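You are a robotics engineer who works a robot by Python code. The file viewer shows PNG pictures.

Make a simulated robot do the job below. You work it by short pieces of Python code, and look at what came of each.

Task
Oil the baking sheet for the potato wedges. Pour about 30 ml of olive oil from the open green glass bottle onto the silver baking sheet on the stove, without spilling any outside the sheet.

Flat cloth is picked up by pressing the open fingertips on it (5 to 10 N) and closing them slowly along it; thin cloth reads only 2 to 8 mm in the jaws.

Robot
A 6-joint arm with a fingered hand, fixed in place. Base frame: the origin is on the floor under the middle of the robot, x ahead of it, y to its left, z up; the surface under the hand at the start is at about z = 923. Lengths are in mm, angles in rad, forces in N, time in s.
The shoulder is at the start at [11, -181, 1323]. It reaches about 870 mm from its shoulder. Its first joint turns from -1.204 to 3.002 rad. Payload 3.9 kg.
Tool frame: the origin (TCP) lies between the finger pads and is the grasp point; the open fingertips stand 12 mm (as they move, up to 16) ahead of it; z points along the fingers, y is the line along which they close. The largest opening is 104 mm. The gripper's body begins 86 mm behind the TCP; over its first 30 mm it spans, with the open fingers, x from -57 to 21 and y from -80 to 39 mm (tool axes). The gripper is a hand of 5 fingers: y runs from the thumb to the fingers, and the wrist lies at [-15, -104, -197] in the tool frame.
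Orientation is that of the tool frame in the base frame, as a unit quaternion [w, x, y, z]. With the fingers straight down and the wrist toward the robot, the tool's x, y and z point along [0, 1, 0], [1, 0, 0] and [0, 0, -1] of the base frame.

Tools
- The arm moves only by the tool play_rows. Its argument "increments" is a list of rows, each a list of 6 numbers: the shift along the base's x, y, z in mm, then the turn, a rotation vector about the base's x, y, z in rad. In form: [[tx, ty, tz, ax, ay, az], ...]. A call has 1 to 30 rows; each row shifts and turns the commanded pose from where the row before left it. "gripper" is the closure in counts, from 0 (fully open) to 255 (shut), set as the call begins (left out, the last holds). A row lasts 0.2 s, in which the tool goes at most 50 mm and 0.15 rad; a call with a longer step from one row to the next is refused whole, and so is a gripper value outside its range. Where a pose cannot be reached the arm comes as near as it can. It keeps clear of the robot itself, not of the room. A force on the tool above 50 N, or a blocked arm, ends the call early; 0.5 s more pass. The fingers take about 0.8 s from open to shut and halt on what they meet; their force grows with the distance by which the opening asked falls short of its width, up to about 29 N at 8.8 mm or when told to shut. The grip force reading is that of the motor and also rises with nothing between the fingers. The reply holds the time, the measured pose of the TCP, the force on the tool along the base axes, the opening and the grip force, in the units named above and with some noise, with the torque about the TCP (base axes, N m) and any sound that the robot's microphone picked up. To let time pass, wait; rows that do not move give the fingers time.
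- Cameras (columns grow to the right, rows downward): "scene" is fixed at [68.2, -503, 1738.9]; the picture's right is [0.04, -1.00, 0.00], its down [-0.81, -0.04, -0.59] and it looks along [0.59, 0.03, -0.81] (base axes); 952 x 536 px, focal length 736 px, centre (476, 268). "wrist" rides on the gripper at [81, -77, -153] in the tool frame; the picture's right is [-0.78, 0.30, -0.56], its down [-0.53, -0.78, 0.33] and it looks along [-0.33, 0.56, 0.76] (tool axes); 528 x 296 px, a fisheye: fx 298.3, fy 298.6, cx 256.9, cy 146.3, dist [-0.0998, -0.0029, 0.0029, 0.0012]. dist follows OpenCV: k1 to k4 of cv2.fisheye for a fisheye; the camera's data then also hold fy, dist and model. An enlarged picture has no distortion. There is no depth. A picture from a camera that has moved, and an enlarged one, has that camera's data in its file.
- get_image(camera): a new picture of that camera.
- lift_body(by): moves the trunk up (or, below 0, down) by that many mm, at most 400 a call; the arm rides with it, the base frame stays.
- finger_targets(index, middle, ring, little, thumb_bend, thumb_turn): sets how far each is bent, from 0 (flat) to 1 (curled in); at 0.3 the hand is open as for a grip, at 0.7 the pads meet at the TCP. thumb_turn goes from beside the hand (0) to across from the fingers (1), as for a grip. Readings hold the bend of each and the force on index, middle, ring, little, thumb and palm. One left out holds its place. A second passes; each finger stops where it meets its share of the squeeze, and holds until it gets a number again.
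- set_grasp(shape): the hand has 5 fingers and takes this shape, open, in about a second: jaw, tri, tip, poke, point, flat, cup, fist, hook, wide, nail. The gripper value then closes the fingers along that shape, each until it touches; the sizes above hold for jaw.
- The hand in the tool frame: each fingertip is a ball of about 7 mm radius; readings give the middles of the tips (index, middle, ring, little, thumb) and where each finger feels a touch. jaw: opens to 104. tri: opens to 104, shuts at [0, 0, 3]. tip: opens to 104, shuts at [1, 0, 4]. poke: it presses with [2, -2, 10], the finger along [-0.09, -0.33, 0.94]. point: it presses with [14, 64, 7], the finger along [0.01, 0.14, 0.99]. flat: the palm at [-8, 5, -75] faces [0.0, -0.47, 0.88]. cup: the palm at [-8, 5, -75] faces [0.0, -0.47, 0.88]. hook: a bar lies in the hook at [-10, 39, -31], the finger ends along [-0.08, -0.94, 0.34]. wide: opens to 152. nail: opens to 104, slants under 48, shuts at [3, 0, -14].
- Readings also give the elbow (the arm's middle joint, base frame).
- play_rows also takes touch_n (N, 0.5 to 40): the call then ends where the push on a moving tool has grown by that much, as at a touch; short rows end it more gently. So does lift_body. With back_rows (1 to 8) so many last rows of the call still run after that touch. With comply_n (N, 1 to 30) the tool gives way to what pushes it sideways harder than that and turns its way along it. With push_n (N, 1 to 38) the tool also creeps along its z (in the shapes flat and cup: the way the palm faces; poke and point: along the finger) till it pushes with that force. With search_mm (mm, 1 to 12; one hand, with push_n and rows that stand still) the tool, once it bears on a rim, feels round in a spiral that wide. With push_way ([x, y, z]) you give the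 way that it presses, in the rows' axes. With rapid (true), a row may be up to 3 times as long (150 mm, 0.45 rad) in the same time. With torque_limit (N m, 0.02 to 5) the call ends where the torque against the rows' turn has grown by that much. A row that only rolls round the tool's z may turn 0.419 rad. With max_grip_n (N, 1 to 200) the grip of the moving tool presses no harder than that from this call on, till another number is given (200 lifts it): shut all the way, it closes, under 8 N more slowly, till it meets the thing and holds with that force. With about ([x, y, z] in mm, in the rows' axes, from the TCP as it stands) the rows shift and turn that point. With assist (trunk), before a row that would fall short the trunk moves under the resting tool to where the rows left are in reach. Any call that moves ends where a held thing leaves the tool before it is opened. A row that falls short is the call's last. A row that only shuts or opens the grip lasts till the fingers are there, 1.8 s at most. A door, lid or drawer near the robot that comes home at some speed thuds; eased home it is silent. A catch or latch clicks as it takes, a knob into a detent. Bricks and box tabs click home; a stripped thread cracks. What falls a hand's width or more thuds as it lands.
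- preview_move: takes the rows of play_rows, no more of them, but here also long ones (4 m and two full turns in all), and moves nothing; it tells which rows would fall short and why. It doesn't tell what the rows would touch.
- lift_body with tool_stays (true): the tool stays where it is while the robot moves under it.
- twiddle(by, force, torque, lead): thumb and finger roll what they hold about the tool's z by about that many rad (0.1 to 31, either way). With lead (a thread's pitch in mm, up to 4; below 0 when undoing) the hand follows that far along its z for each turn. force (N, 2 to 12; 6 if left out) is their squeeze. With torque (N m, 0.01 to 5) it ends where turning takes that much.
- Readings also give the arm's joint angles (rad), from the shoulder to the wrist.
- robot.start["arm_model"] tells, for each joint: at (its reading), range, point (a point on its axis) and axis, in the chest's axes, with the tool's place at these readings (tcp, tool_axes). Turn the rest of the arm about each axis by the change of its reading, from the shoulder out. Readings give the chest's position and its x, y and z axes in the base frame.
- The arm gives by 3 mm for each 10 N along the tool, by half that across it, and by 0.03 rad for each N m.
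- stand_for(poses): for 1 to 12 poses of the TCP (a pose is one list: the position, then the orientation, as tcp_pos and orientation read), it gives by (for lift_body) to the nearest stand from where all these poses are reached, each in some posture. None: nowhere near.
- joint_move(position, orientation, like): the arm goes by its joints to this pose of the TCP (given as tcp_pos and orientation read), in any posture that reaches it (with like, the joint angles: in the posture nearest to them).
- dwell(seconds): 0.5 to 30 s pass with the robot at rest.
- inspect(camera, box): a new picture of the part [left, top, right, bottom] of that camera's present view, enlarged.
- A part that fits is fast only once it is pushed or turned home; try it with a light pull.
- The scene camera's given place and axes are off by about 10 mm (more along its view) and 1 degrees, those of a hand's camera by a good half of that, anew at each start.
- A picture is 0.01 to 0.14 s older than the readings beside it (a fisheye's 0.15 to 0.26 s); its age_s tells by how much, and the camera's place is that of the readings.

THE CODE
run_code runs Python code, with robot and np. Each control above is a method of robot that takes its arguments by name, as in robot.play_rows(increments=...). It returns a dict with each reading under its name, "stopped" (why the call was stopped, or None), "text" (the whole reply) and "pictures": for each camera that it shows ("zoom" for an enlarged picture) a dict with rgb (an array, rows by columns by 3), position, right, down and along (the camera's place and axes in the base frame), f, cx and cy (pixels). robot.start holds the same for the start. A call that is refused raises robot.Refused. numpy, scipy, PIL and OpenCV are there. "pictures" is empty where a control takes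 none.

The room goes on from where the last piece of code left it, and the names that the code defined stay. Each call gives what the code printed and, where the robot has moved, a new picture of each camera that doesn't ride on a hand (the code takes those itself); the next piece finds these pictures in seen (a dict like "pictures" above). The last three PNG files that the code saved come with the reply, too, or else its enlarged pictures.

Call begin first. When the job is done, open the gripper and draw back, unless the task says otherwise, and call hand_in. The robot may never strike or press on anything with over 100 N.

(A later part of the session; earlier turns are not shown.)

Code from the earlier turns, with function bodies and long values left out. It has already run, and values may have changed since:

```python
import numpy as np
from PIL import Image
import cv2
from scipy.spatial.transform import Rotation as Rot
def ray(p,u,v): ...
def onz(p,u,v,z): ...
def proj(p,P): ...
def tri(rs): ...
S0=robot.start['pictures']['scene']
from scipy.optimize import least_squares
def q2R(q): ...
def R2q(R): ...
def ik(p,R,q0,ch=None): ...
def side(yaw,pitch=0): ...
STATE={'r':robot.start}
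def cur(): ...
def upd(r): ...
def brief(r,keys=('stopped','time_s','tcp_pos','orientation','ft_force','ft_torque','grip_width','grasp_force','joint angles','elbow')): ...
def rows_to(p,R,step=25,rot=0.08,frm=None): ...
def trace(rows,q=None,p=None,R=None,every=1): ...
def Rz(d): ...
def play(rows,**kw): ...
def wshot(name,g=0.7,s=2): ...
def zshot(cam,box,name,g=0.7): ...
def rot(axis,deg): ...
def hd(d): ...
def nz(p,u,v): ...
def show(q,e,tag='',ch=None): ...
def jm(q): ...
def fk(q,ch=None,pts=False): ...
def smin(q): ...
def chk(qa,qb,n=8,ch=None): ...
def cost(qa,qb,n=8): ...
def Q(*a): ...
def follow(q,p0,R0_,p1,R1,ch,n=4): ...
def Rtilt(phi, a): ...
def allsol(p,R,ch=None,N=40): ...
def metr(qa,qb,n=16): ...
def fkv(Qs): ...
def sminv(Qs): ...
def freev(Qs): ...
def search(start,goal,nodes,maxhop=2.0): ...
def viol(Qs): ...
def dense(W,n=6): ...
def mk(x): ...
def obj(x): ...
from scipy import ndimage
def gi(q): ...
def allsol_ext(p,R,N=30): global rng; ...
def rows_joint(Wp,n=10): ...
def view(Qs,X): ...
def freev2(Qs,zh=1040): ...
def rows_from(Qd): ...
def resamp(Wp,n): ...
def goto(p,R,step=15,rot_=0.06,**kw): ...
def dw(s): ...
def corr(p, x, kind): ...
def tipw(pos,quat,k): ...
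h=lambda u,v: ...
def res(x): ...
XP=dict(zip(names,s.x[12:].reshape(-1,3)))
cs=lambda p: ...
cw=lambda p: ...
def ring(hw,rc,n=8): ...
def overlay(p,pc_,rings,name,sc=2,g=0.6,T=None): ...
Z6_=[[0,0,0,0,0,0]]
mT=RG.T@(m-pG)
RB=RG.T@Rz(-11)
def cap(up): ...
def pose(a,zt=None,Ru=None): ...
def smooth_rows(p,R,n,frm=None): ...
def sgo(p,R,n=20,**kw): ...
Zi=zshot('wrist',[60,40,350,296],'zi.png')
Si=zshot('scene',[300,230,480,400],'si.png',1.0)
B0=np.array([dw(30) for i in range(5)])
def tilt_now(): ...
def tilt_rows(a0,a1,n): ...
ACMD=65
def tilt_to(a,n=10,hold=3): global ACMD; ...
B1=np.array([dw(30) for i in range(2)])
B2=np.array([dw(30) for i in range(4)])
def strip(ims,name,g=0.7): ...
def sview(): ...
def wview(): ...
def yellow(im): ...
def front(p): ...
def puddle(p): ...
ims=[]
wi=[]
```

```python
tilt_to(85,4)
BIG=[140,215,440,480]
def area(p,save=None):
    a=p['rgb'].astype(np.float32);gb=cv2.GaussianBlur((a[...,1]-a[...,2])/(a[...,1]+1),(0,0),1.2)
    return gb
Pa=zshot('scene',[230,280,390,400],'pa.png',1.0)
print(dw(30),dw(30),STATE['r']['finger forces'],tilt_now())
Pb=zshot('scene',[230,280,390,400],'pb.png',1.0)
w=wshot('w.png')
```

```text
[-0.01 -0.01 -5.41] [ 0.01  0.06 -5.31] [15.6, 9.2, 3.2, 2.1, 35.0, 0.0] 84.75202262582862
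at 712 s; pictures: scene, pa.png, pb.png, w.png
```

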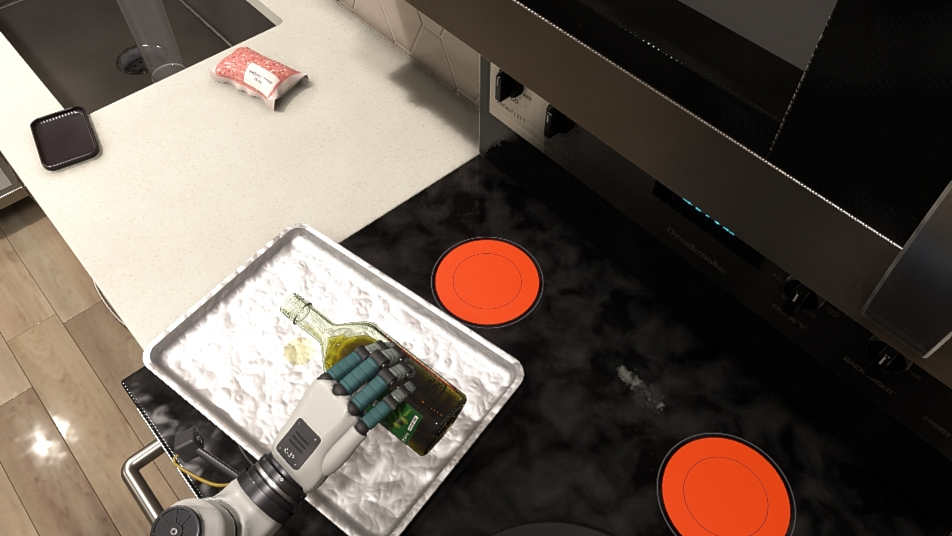

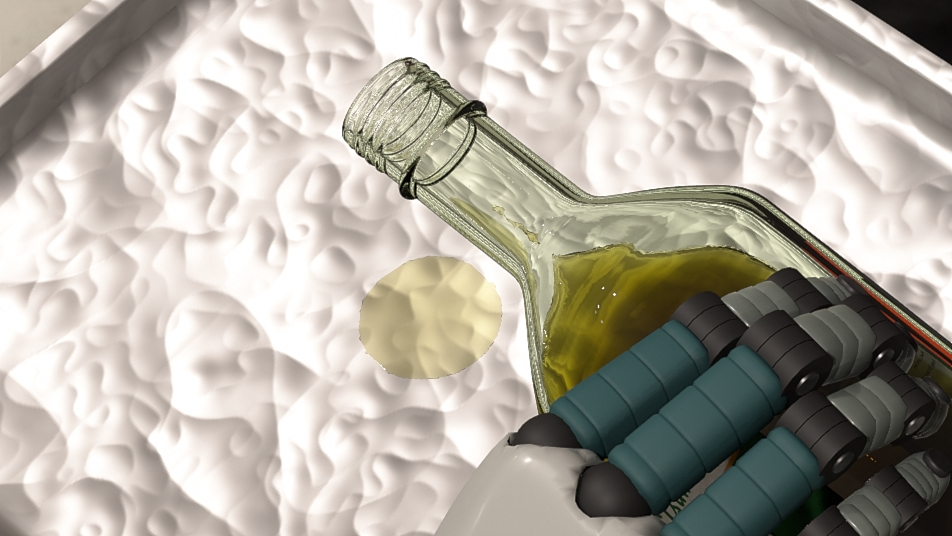

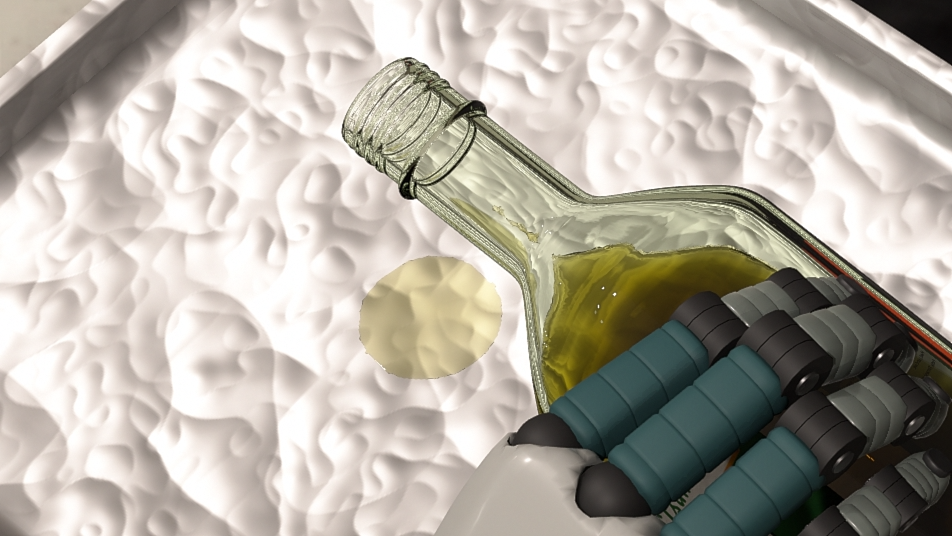

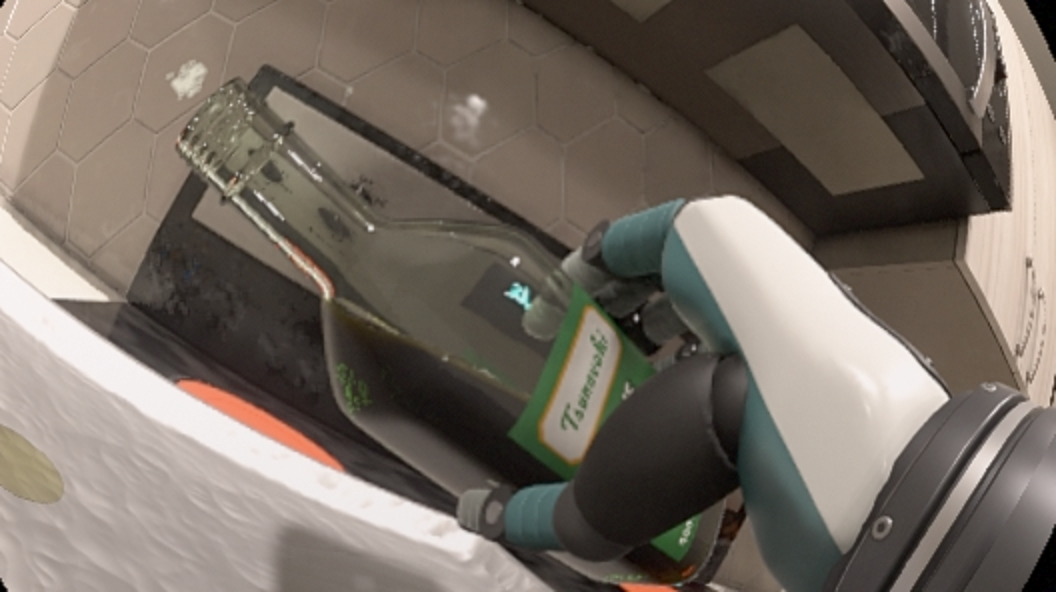

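```python
PC=onz(cs(Pb),431,318,924);print(PC)
PBOX=[150,250,400,450]
def pview(): return robot.inspect(camera='scene',box=PBOX)['pictures']['zoom']
def radius(p,angs=np.arange(60,171,10)):
    a=p['rgb'].astype(np.float32);gb=cv2.GaussianBlur((a[...,1]-a[...,2])/(a[...,1]+1),(0,0),1.0);pc_=cs(p)
    rr=np.arange(0,135,0.5);o=[]
    for an in angs:
        uv=proj(pc_,PC+rr[:,None]*hd(an));v=ndimage.map_coordinates(gb,[uv[:,1],uv[:,0]],order=1,cval=0)>0.09
        k=np.argmax(np.convolve(~v,np.ones(6),'valid')>=6);o.append(rr[k])
    return np.array(o)
p=pview();print(radius(p))
ANG=np.arange(100,171,10)
r=tilt_to(91,6,hold=3)
r=tilt_to(92.8,4,hold=0)
LOG=[];ims=[]
for i in range(14):
    p=pview();rad=float(np.median(radius(p,ANG)));LOG.append((STATE['r']['time_s'],rad));print(STATE['r']['time_s'],rad,round(tilt_now(),2))
    ims.append(p['rgb'])
    if rad>42: break
    r=play(Z6_*3)
r=tilt_to(85,5)
Image.fromarray(ims[-1]).save('pa.png')
r=play(Z6_*10);p=pview();Image.fromarray(p['rgb']).save('pb.png');print(radius(p))
```

```text
[ 532.307 -265.593  924.   ]
[21.5 21.5 21.5 21.  20.5 20.5 20.5 20.  19.5 20.  20.5 20. ]
714.7 20.0 92.44
716.1 20.0 92.39
716.8 20.25 92.39
717.5 20.25 92.39
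718.2 20.25 92.39
718.9 20.0 92.39
719.6 20.25 92.39
720.3 20.25 92.39
721.0 20.5 92.39
721.7 20.25 92.39
722.4 20.25 92.39
723.1 20.0 92.39
723.8 20.25 92.39
724.5 20.25 92.39
[18.  19.  20.  19.5 19.  18.5 18.5 18.  18.5 19.5 20.  20. ]
at 730 s; pictures: scene, pa.png, pb.png
```

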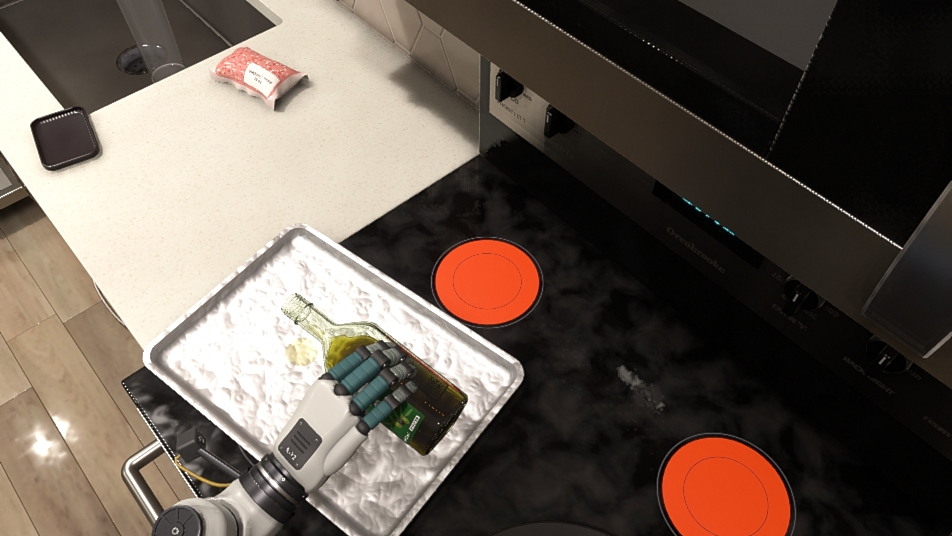

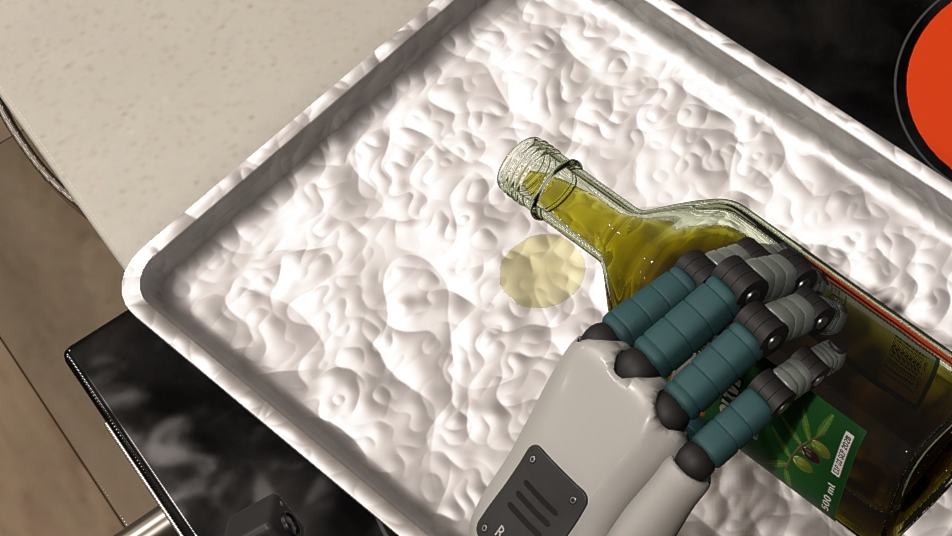

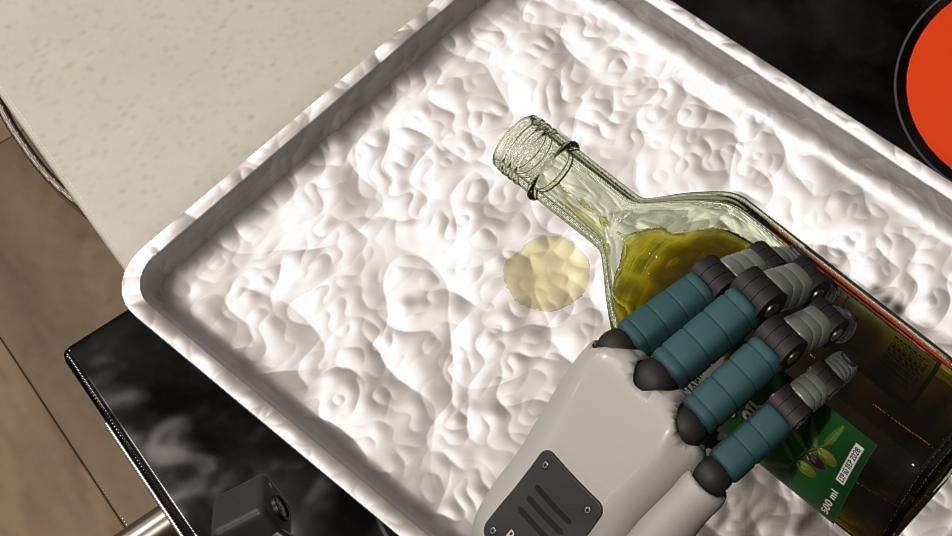

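```python
def pour(a0,rstop,amax,nmax=24,da=0.3):
    tilt_to(a0-1.5,6,hold=3);tilt_to(a0,4,hold=3)
    log=[];ims=[];last=None
    try:
        for i in range(nmax):
            p=pview();rad=float(np.median(radius(p,ANG)));ims.append(p['rgb'])
            log.append((STATE['r']['time_s'],ACMD,round(tilt_now(),2),rad))
            if rad>rstop: break
            if last is not None and rad**2-last**2<120 and ACMD+da<=amax: tilt_to(ACMD+da,2,hold=3)
            else: play(Z6_*3)
            last=rad
    finally:
        tilt_to(85,5)
    for l in log: print(l)
    return ims
ims=pour(92.8,42,95)
Image.fromarray(ims[-1]).save('pa.png')
r=play(Z6_*10);p=pview();Image.fromarray(p['rgb']).save('pb.png');print(radius(p),r['finger forces'])
```

```text
(733.2, 92.8, np.float64(92.49), 19.25)
(734.8, 92.8, np.float64(92.52), 26.5)
(736.4, 92.8, np.float64(92.52), 31.0)
(738.1, 92.8, np.float64(92.52), 34.25)
(739.8, 92.8, np.float64(92.53), 37.25)
(741.4, 92.8, np.float64(92.53), 39.5)
(742.5, 92.8, np.float64(92.52), 39.5)
(743.6, 93.1, np.float64(93.1), 40.0)
(745.7, 93.39999999999999, np.float64(93.1), 44.0)
[48.  49.5 49.5 49.  49.5 48.5 47.  46.5 46.  47.  49.  50. ] [15.6, 9.2, 3.0, 2.0, 34.8, 0.0]
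at 751 s; pictures: scene, pa.png, pb.png
```

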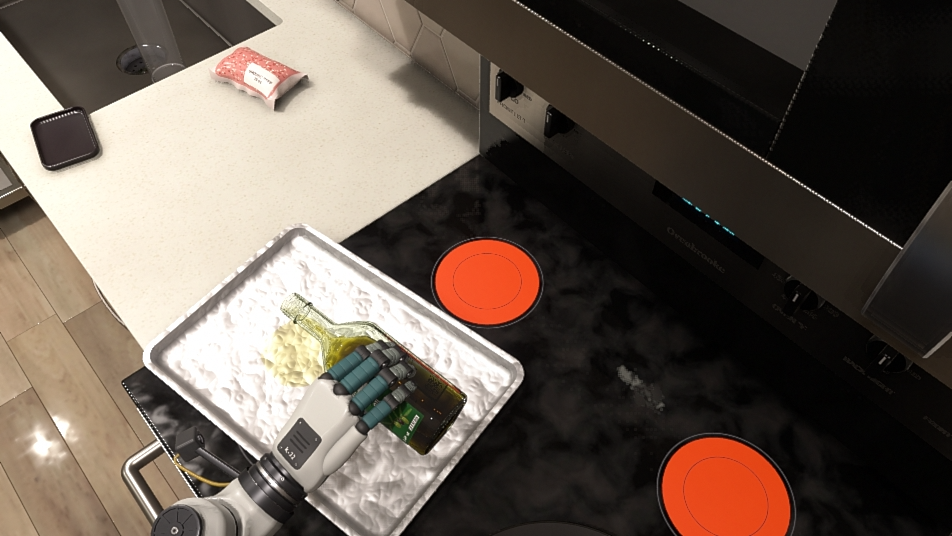

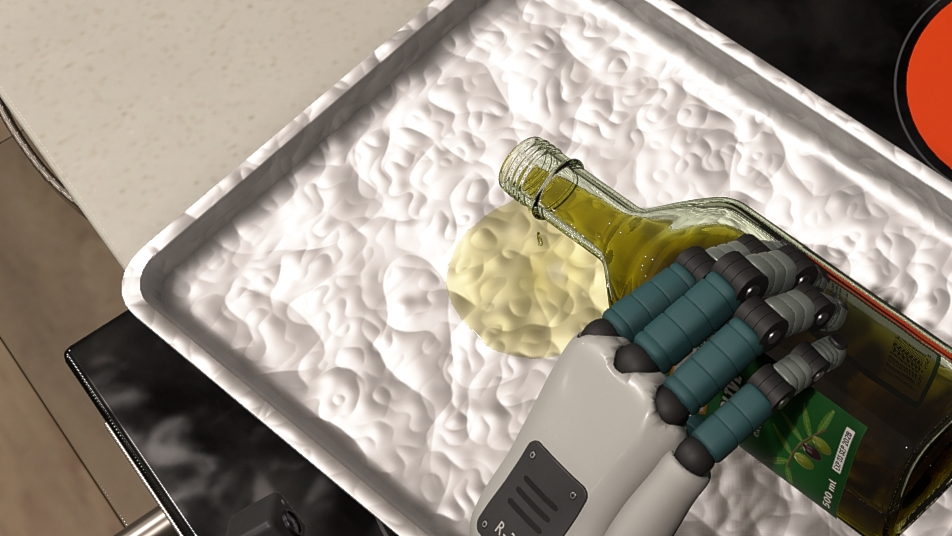

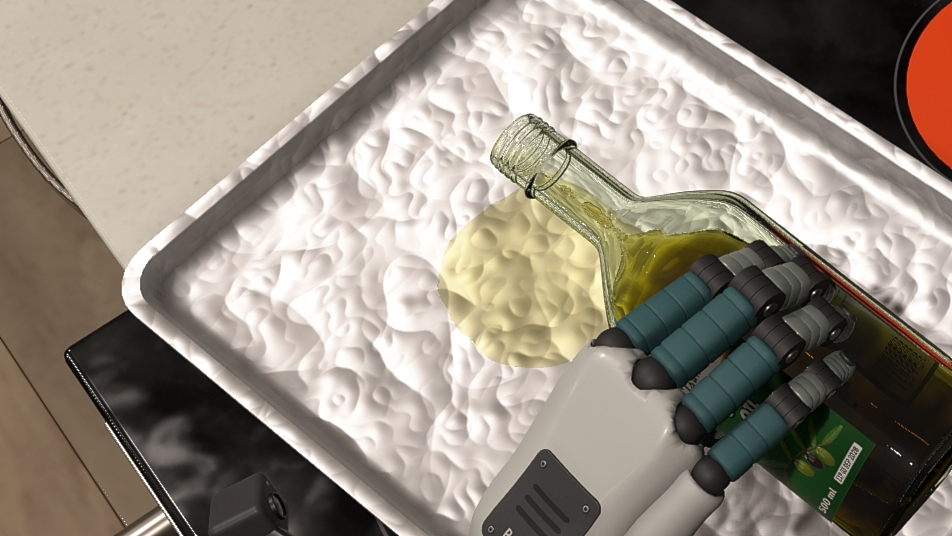

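```python
tilt_to(83,3)
M1=np.array([dw(30) for i in range(5)]);print(M1,M1.mean(0),STATE['r']['finger forces'])
p=pview();print(radius(p))
base=np.r_[B0[:,2],B1[:,2],B2[:,2]];print(base.mean(),base.std(ddof=1))
for b_ in (base.mean(),np.r_[B1[:,2],B2[:,2]].mean()): print((M1[:,2].mean()-b_)/9.81/0.912*1000,'ml')
```

```text
[[ 0.    0.03 -5.21]
 [ 0.02 -0.03 -5.26]
 [-0.02  0.01 -5.18]
 [-0.01  0.04 -5.24]
 [ 0.01  0.02 -5.26]] [ 0.     0.014 -5.23 ] [15.6, 9.2, 3.1, 2.1, 34.7, 0.1]
[49.  50.  50.  49.5 50.  49.  47.5 47.  46.5 47.  49.5 50.5]
-5.382727272727273 0.03408545410902111
17.070755844295256 ml
14.7167528062427 ml
at 902 s; pictures: scene, 408_zoom.png
```

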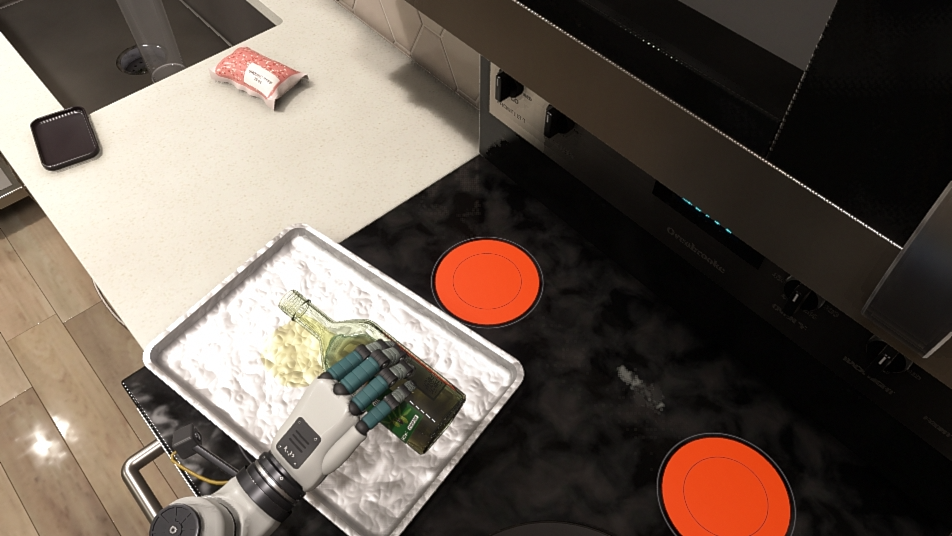

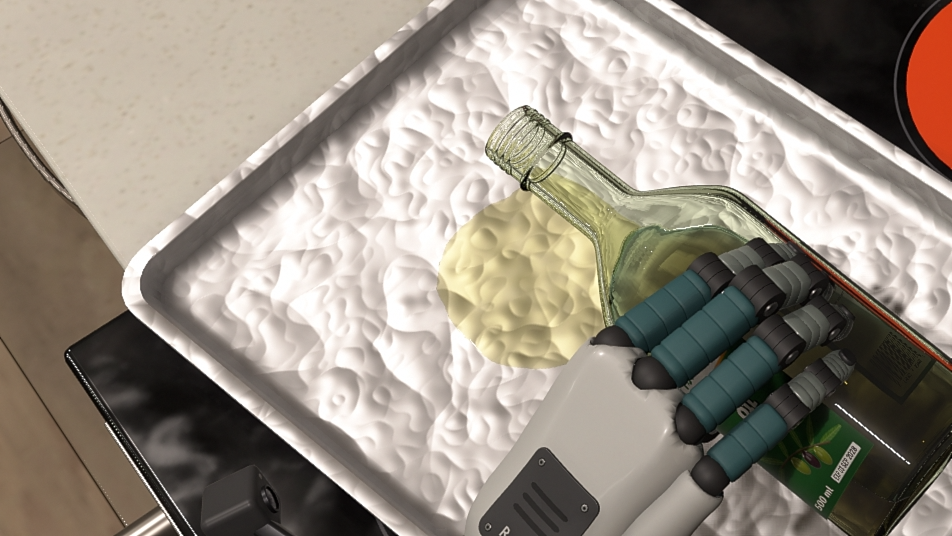

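```python
ims=pour(93.4,62,95.5)
Image.fromarray(ims[-1]).save('pa.png')
tilt_to(83,3)
M2=np.array([dw(30) for i in range(5)]);print(M2,M2.mean(0),STATE['r']['finger forces'])
p=pview();Image.fromarray(p['rgb']).save('pb.png');print(radius(p))
for b_ in (base.mean(),np.r_[B1[:,2],B2[:,2]].mean()): print((M2[:,2].mean()-b_)/9.81/0.912*1000,'ml')
```

```text
(905.7, 93.4, np.float64(93.31), 48.25)
(906.6, 93.4, np.float64(93.26), 48.25)
(907.7, 93.7, np.float64(93.31), 48.25)
(908.8, 94.0, np.float64(93.8), 49.25)
(910.8, 94.3, np.float64(93.97), 55.25)
(912.5, 94.3, np.float64(93.97), 60.0)
(914.1, 94.3, np.float64(93.97), 65.0)
[[-0.03  0.02 -5.04]
 [-0.05 -0.03 -5.08]
 [-0.03 -0.03 -5.04]
 [ 0.05  0.01 -5.11]
 [ 0.01  0.01 -5.05]] [-0.01  -0.004 -5.064] [16.1, 8.7, 2.8, 2.7, 35.0, 0.0]
[69.  70.5 70.  70.5 70.  69.5 69.  67.  69.  70.  73.  74.5]
35.62504166077319 ml
33.27103862272063 ml
at 1068 s; pictures: scene, pa.png, pb.png
```

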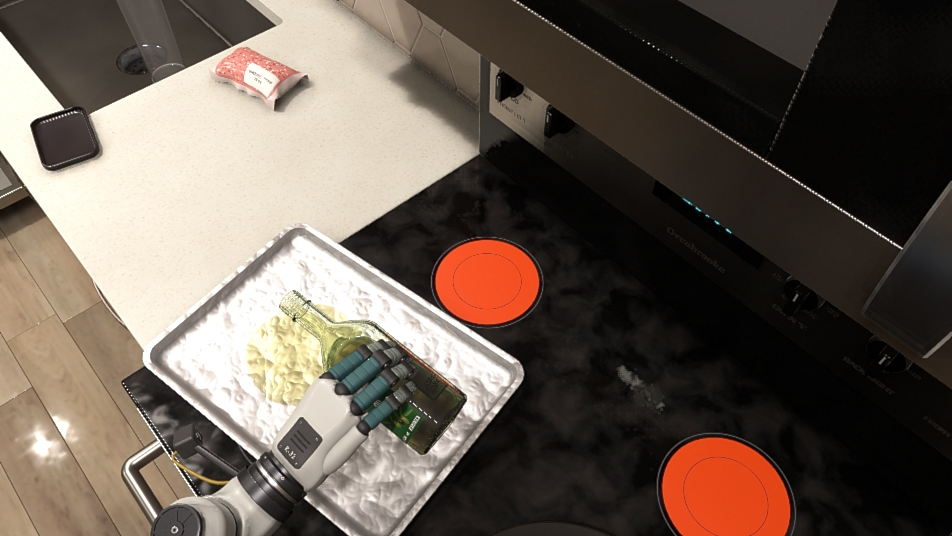

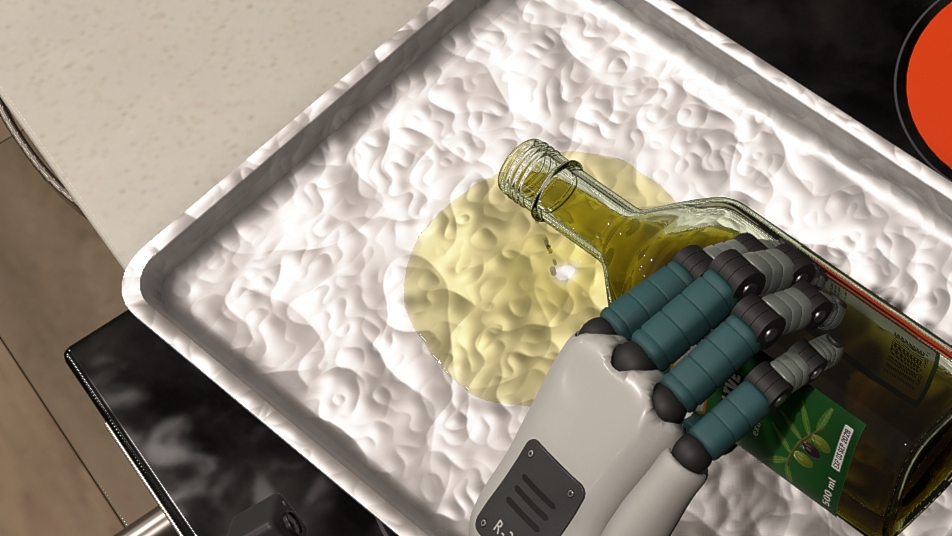

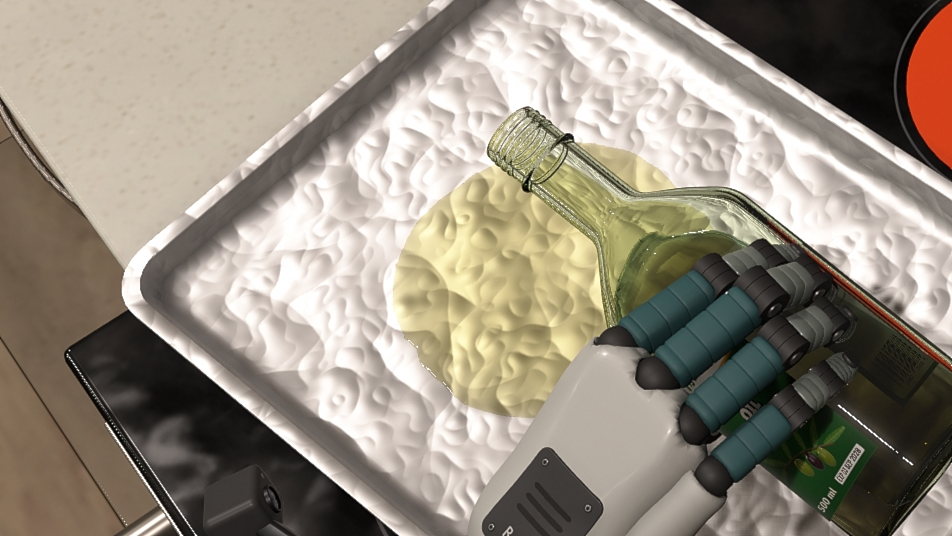

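```python
r=tilt_to(45,18,hold=2);print(r['finger forces'])
r=tilt_to(0,20,hold=5);brief(r);print(r['finger forces'],tilt_now())
M3=np.array([dw(30) for i in range(4)]);print(M3,(M3[:,2].mean()-B0[:,2].mean())/9.81/0.912*1000,'ml')
Zj=zshot('wrist',[60,40,350,296],'zj.png')
L1=zshot('wrist',[210,150,330,270],'l1.png',0.55)
Sj=zshot('scene',[200,230,480,440],'sj.png',1.0)
```

```text
[16.6, 8.9, 2.9, 3.0, 34.7, 0.0]
{'stopped': None, 'time_s': 1077.5, 'tcp_pos': [452.3, -390.5, 1074.3], 'orientation': [0.064, 0.745, -0.072, 0.66], 'ft_force': [-0.7, -0.9, -5.1], 'ft_torque': [-0.02, -0.01, 0.01], 'grip_width': 48.2, 'grasp_force': 28.9, 'joint angles': [-0.206, 0.513, 0.0, 2.213, 2.351, 1.225, -0.494], 'elbow': [-21.7, -344.7, 1060.8]}
[17.4, 9.7, 3.6, 2.7, 32.7, 0.0] 0.26211103500443084
[[-0.02 -0.01 -5.07]
 [ 0.03 -0.02 -4.97]
 [-0.01  0.04 -5.08]
 [ 0.05  0.02 -5.08]] 40.01466459216334 ml
at 1198 s; pictures: scene, zj.png, l1.png, sj.png
```

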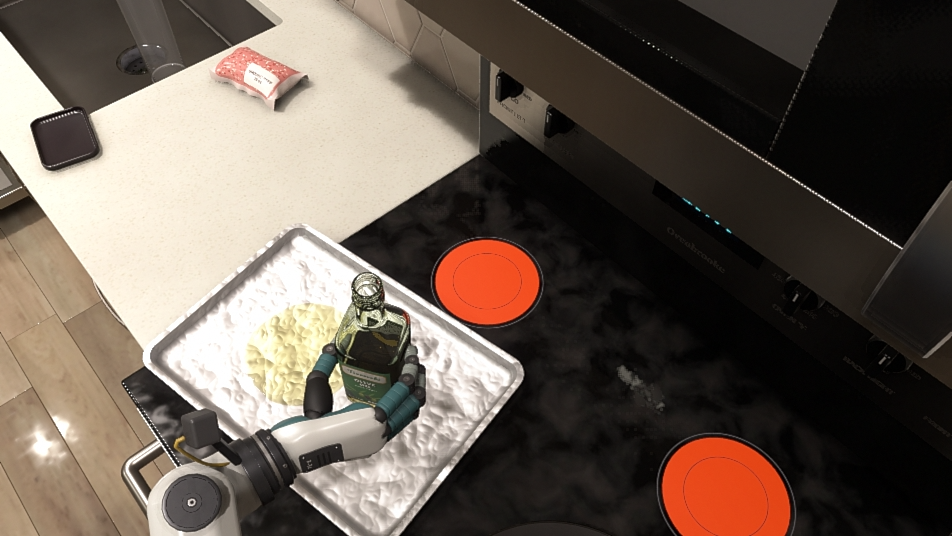

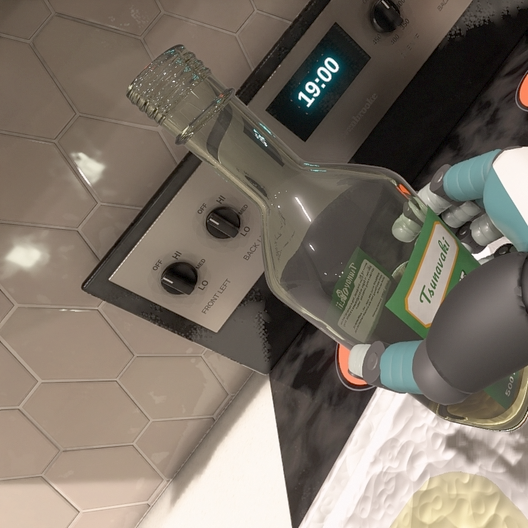

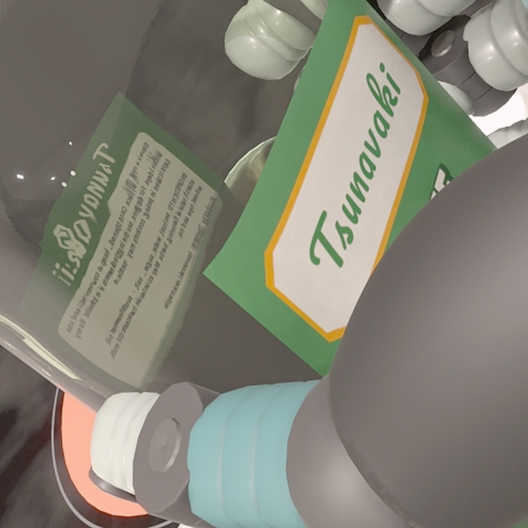

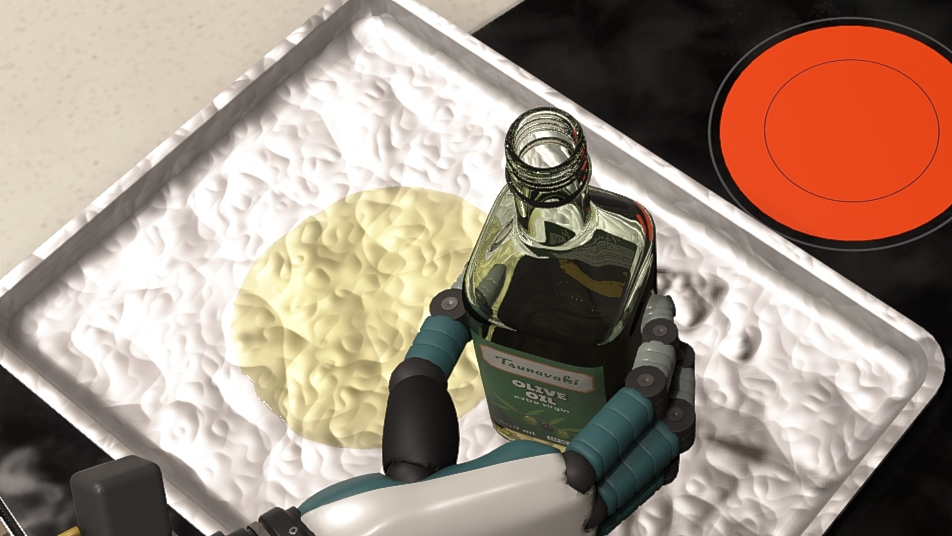

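```python
aft=np.r_[M2[:,2],M3[:,2]];print((aft.mean()-base.mean())/9.81/0.912*1000)
pn,Rn,qn=cur()
# bottle-frame points (origin at the mouth), from the standing bottle
PB={k:Rz(11)@(XP[k]-XP['mouth']) for k in ('ltl','ltr','lbl','lbr')};PB['mouth']=np.zeros(3)
def fitb(ob,p0,R0_):
    def f(x):
        R=Rot.from_rotvec(x[3:]).as_matrix()@R0_
        return np.concatenate([(proj(c,p0+x[:3]+R@PB[k])[0]-uv)/c['f']*(600 if c['f']>1500 else 200) for k,c,uv in ob])
    s=least_squares(f,np.zeros(6));print('res',s.fun.round(1))
    return p0+s.x[:3],Rot.from_rotvec(s.x[3:]).as_matrix()@R0_
mb0,Rb0=fitb([('mouth',cs(Si),(391,140)),('mouth',cw(Zi),(137,94)),('ltl',cw(Zi),(386,305)),('ltr',cw(Zi),(421,203)),('ltr',cs(Si),(482,441)),('ltl',cs(Si),(319,402))],pn+Rn@mT,Rn@RB);print(mb0,Rb0[:,2],Rb0[:,0])
mb,Rb=fitb([('mouth',cs(Sj),(545,140)),('mouth',cw(Zj),(154,71)),('ltl',cw(Zj),(385,303)),('ltr',cw(Zj),(421,206)),('ltr',cs(Sj),(603,369)),('ltl',cs(Sj),(474,338))],pn+Rn@mT,Rn@RB);print(mb,Rb[:,2],Rb[:,0])
```

```text
36.32051689887409
res [-0.4  1.   0.6  0.7 -1.1 -0.7 -0.8 -0.3 -0.3  0.4 -0.3  0.6]
[ 450.25  -391.812 1210.887] [-0.029 -0.01   1.   ] [ 0.988 -0.151  0.027]
res [ 0.2 -0.3 -0.4 -0.3  1.2 -0.1  2.2  0.1  0.6 -2.  -1.1 -1.9]
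[ 441.413 -397.158 1210.351] [-0.098 -0.08   0.992] [ 0.989 -0.115  0.089]
at 1198 s; pictures: none, as the robot has not moved
```

```python
dR=rot([0,1,0],0.8)@Rb0@Rb.T
Rset=dR@Rn;mT2=Rn.T@(mb-pn)
print(np.degrees(Rot.from_matrix(dR).as_rotvec()),mT2)
Pset=np.array([569,-624,1147.5])-Rset@mT2;print(Pset)
q=qn
for tag,p in (('high',Pset+[0,0,50]),('low',Pset+[0,0,15]),('set',Pset),('back',Pset-80*hd(-11)+[0,0,10])):
    q,e=ik(p,Rset,q);show(q,e,tag)
r=sgo(Pset+[0,0,55],Rn,28);brief(r)
if r and not r['stopped']:
    r=sgo(Pset+[0,0,15],Rset,14);brief(r);print(r['finger forces'])
Zk=zshot('wrist',[60,40,350,296],'zk.png')
Sk=zshot('scene',[480,180,680,410],'sk.png',0.7)
```

```text
[-3.9    4.863 -2.298] [133.925   8.764 -25.718]
[ 568.384 -626.738 1010.876]
high [ 0.252  0.793  1.337  2.576  0.749 -0.417] 0.0 elb [  98. -422. 1130.] j5 [ 191. -458. 1117.] wr [ 401. -479. 1074.] j7 [ 436. -521. 1069.]
low [ 0.269  0.727  1.244  2.449  0.687 -0.336] 0.0 elb [ 105. -406. 1117.] j5 [ 196. -445. 1096.] wr [ 401. -479. 1039.] j7 [ 436. -521. 1034.]
set [ 0.281  0.699  1.197  2.386  0.661 -0.293] 0.0 elb [ 110. -399. 1112.] j5 [ 199. -439. 1088.] wr [ 401. -479. 1024.] j7 [ 436. -521. 1019.]
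back [-0.068  0.888  1.562  2.527  0.883 -0.168] 0.0 elb [  26. -443. 1137.] j5 [ 122. -466. 1111.] wr [ 323. -463. 1034.] j7 [ 357. -506. 1029.]
{'stopped': None, 'time_s': 1204.6, 'tcp_pos': [569.3, -625.6, 1064.2], 'orientation': [0.064, 0.746, -0.073, 0.659], 'ft_force': [-0.3, -0.1, -5.0], 'ft_torque': [-0.03, 0.02, 0.02], 'grip_width': 48.0, 'grasp_force': 28.9, 'joint angles': [0.23, 0.82, 0.0, 1.349, 2.606, 0.702, -0.311], 'elbow': [91.3, -422.6, 1135.9]}
{'stopped': None, 'time_s': 1207.9, 'tcp_pos': [566.5, -627.3, 1025.5], 'orientation': [0.104, 0.768, -0.062, 0.628], 'ft_force': [0.5, -0.6, -4.5], 'ft_torque': [0.01, 0.0, 0.01], 'grip_width': 48.0, 'grasp_force': 29.1, 'joint angles': [0.258, 0.738, 0.0, 1.262, 2.463, 0.695, -0.339], 'elbow': [101.4, -404.4, 1117.9]}
[17.3, 10.5, 3.4, 2.5, 33.4, 0.1]
at 1208 s; pictures: scene, zk.png, sk.png
```

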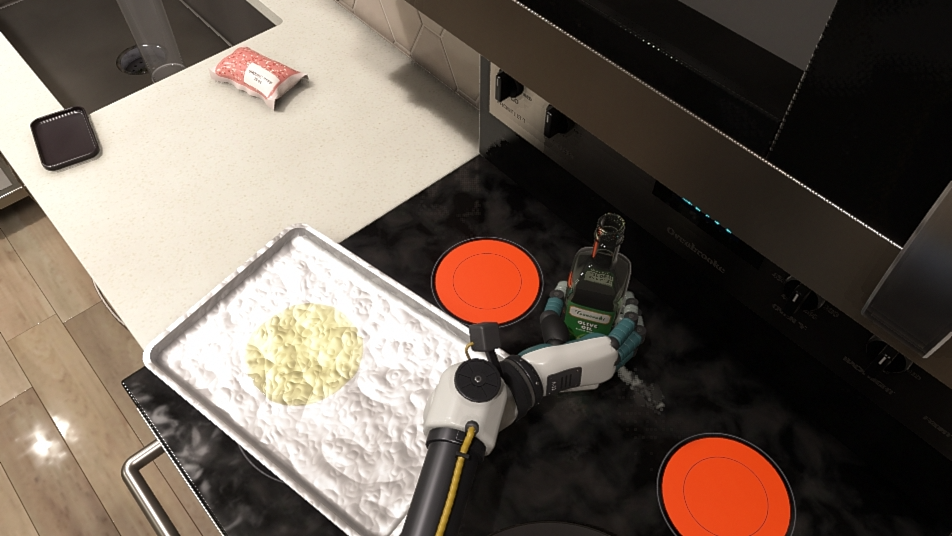

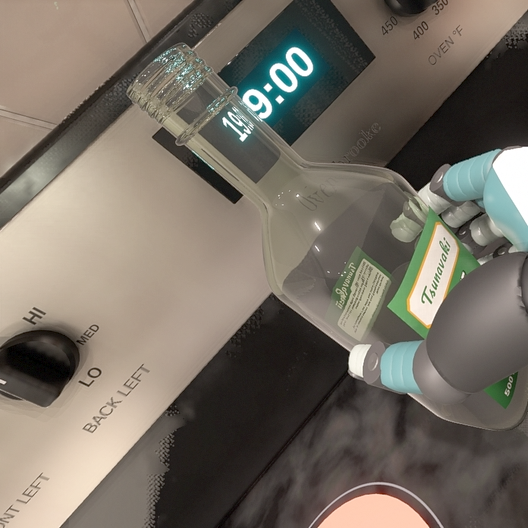

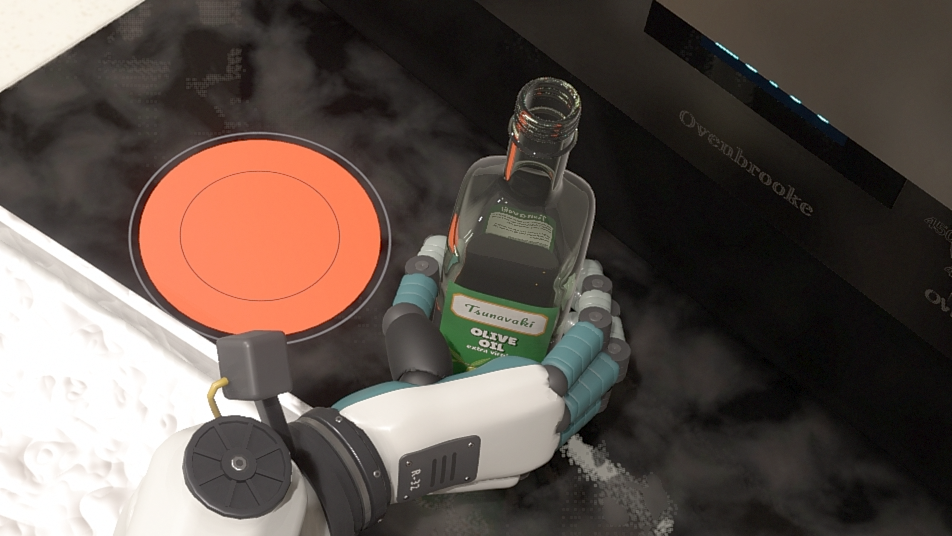

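```python
r=play([[0,0,-2,0,0,0]]*4+Z6_*2)
down=False
for i in range(12):
    r=play([[0,0,-1.3,0,0,0]]+Z6_*5)
    print(r['tcp_pos'],r['mean force'],r['ft_torque'])
    if r['mean force'][2]>-0.6: down=True;break
if down:
    for gN in (14,6,2):
        r=play(Z6_*4,gripper=255,max_grip_n=gN);print(gN,r['grip_width'],r['grasp_force'],r['mean force'])
    r=play(Z6_*4,gripper=80);print(r['grip_width'],r['mean force'],r['finger forces'])
    r=play(Z6_*5,gripper=0);print(r['text'])
Sk=zshot('scene',[480,200,680,430],'sk.png',0.7);w=wshot('w.png')
```

```text
[567.3, -626.9, 1017.5] [-0.12, 0.37, -5.08] [-0.02, -0.03, -0.01]
[568.4, -625.9, 1015.4] [-0.22, -0.07, -5.12] [0.01, 0.02, -0.01]
[567.5, -626.0, 1013.0] [0.13, -0.17, -5.31] [-0.02, 0.01, -0.02]
[568.1, -627.1, 1012.7] [-0.01, -0.1, -4.28] [-0.04, 0.0, -0.04]
[566.9, -627.4, 1012.9] [0.51, -0.14, -1.9] [-0.07, 0.04, -0.01]
[568.0, -627.2, 1011.5] [0.47, -0.94, 1.65] [-0.09, 0.08, 0.03]
14 54.5 14.1 [1.11, 0.17, 1.66]
6 58.0 6.2 [1.34, 0.29, 1.35]
2 59.9 2.6 [0.91, -0.54, 1.27]
73.1 [0.02, -0.05, -0.24] [0.0, 0.0, 0.0, 0.0, 0.0, 0.1]
time_s: 1224.4
tcp_pos: [567.8, -627.5, 1011.4]
orientation: [0.103, 0.768, -0.061, 0.629]
ft_force: [-0.5, -0.1, -0.8]
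mean force: [-0.1, 0.09, 0.09]
ft_torque: [0.04, 0.04, 0.01]
grip_width: 102.9
grasp_force: 0.1
shape: jaw
bend: [0.33, 0.3, 0.31, 0.32, 0.3, 0.97]
finger forces: [0.0, 0.1, 0.0, 0.0, 0.0, 0.1]
fingertips: [[6.5, 54.0, 4.7], [-12.3, 58.4, 4.4], [-25.9, 58.4, -0.3], [-42.7, 56.4, -19.4], [0.0, -60.2, 1.8]]
joint angles: [0.272, 0.709, 0.0, 1.213, 2.402, 0.667, -0.298]
elbow: [105.7, -396.2, 1111.6]
joints allow a turn about the tool's z of: [0.349, -0.873]
trunk travel left (down, up): [-451.0, 7.0]
chest position: [-29.3, -5.2, 1347.4]
chest axes: [[1.0, 0.0, -0.0009], [0.0, 1.0, 0.0039], [0.0009, -0.0039, 1.0]]
at 1224 s; pictures: scene, sk.png, w.png
```

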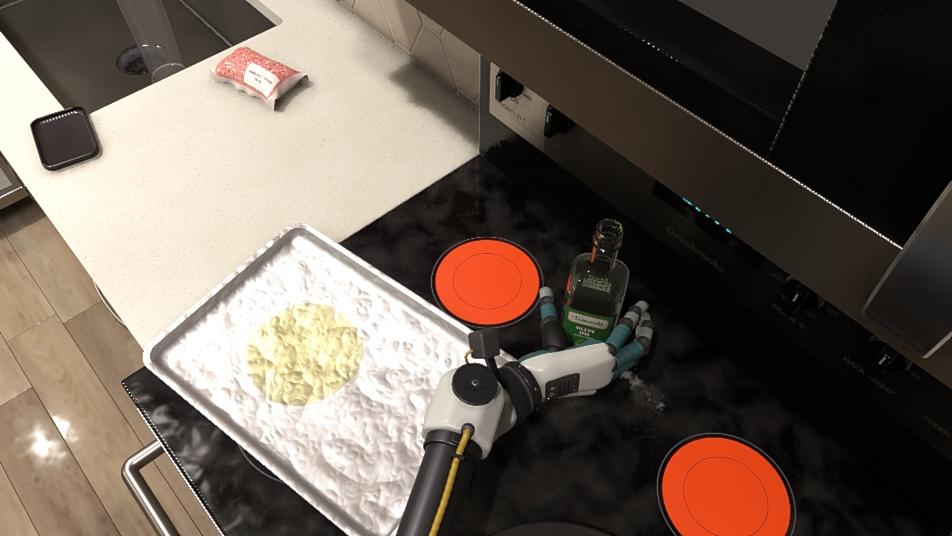

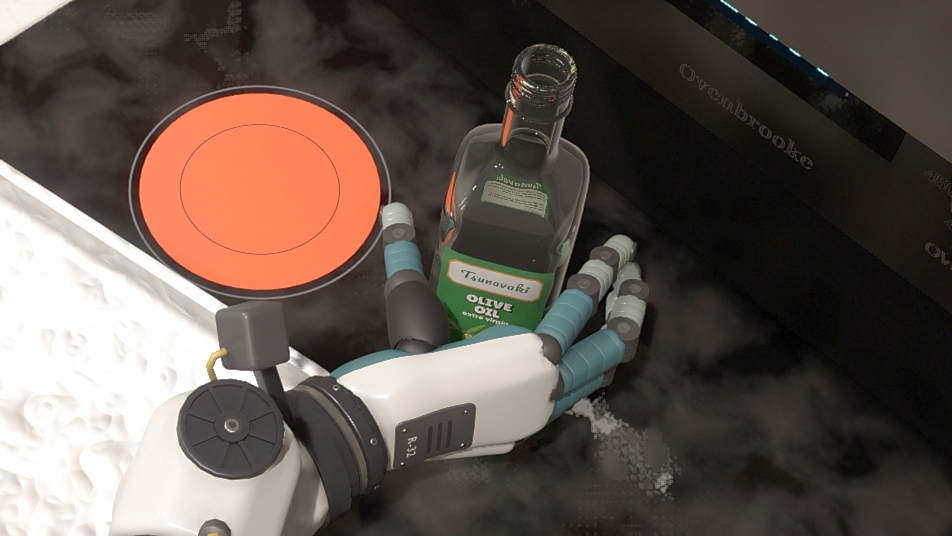

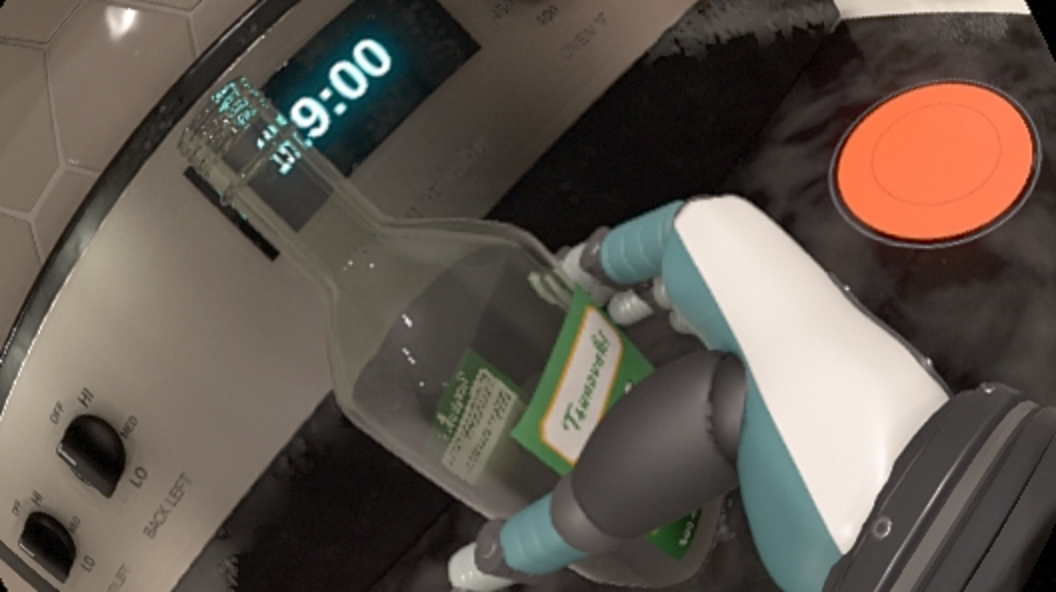

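```python
p,R,q=cur()
r=goto(p-85*hd(-12)+[0,0,28],R,step=5,touch_n=4);brief(r)
if not r['stopped']:
    r=sgo([470,-570,1095],side(np.radians(-11),np.radians(3)),12);brief(r)
    r=sgo([450,-540,1160],side(np.radians(-11),np.radians(-6)),12);brief(r)
F1=zshot('scene',[120,200,540,536],'f1.png',1.0)
F2=zshot('scene',[420,200,760,440],'f2.png',0.55)
PC=onz(cs(S0),304,354,924);ra=radius(F1,np.arange(0,360,15));print(ra,np.pi*np.median(ra)**2/100)
```

```text
{'stopped': None, 'time_s': 1229.1, 'tcp_pos': [484.1, -609.0, 1040.1], 'orientation': [0.106, 0.767, -0.059, 0.63], 'ft_force': [-0.1, 0.3, -0.1], 'ft_torque': [-0.04, -0.01, -0.02], 'grip_width': 102.9, 'grasp_force': 0.0, 'joint angles': [-0.105, 0.956, 0.0, 1.634, 2.587, 0.939, -0.168], 'elbow': [19.8, -451.3, 1155.7]}
{'stopped': None, 'time_s': 1232.0, 'tcp_pos': [471.1, -569.2, 1095.6], 'orientation': [0.068, 0.725, -0.07, 0.682], 'ft_force': [-0.2, -0.2, -0.8], 'ft_torque': [0.0, 0.02, 0.01], 'grip_width': 102.9, 'grasp_force': 0.0, 'joint angles': [-0.229, 1.103, 0.0, 1.871, 2.635, 1.108, 0.037], 'elbow': [6.3, -476.1, 1198.6]}
{'stopped': None, 'time_s': 1234.9, 'tcp_pos': [448.5, -540.4, 1159.3], 'orientation': [0.066, 0.665, -0.066, 0.741], 'ft_force': [1.0, 0.5, 0.1], 'ft_torque': [-0.01, 0.01, -0.01], 'grip_width': 102.9, 'grasp_force': 0.1, 'joint angles': [-0.34, 1.279, 0.0, 2.066, 2.599, 1.335, 0.262], 'elbow': [5.2, -498.9, 1247.2]}
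[77.  77.5 76.5 75.  75.5 76.  75.  71.  71.  70.  70.5 71.5 71.5 71.  70.5 70.5 71.5 74.  74.  75.  73.  73.  75.  77. ] 169.7166891285546
at 1235 s; pictures: scene, f1.png, f2.png
```

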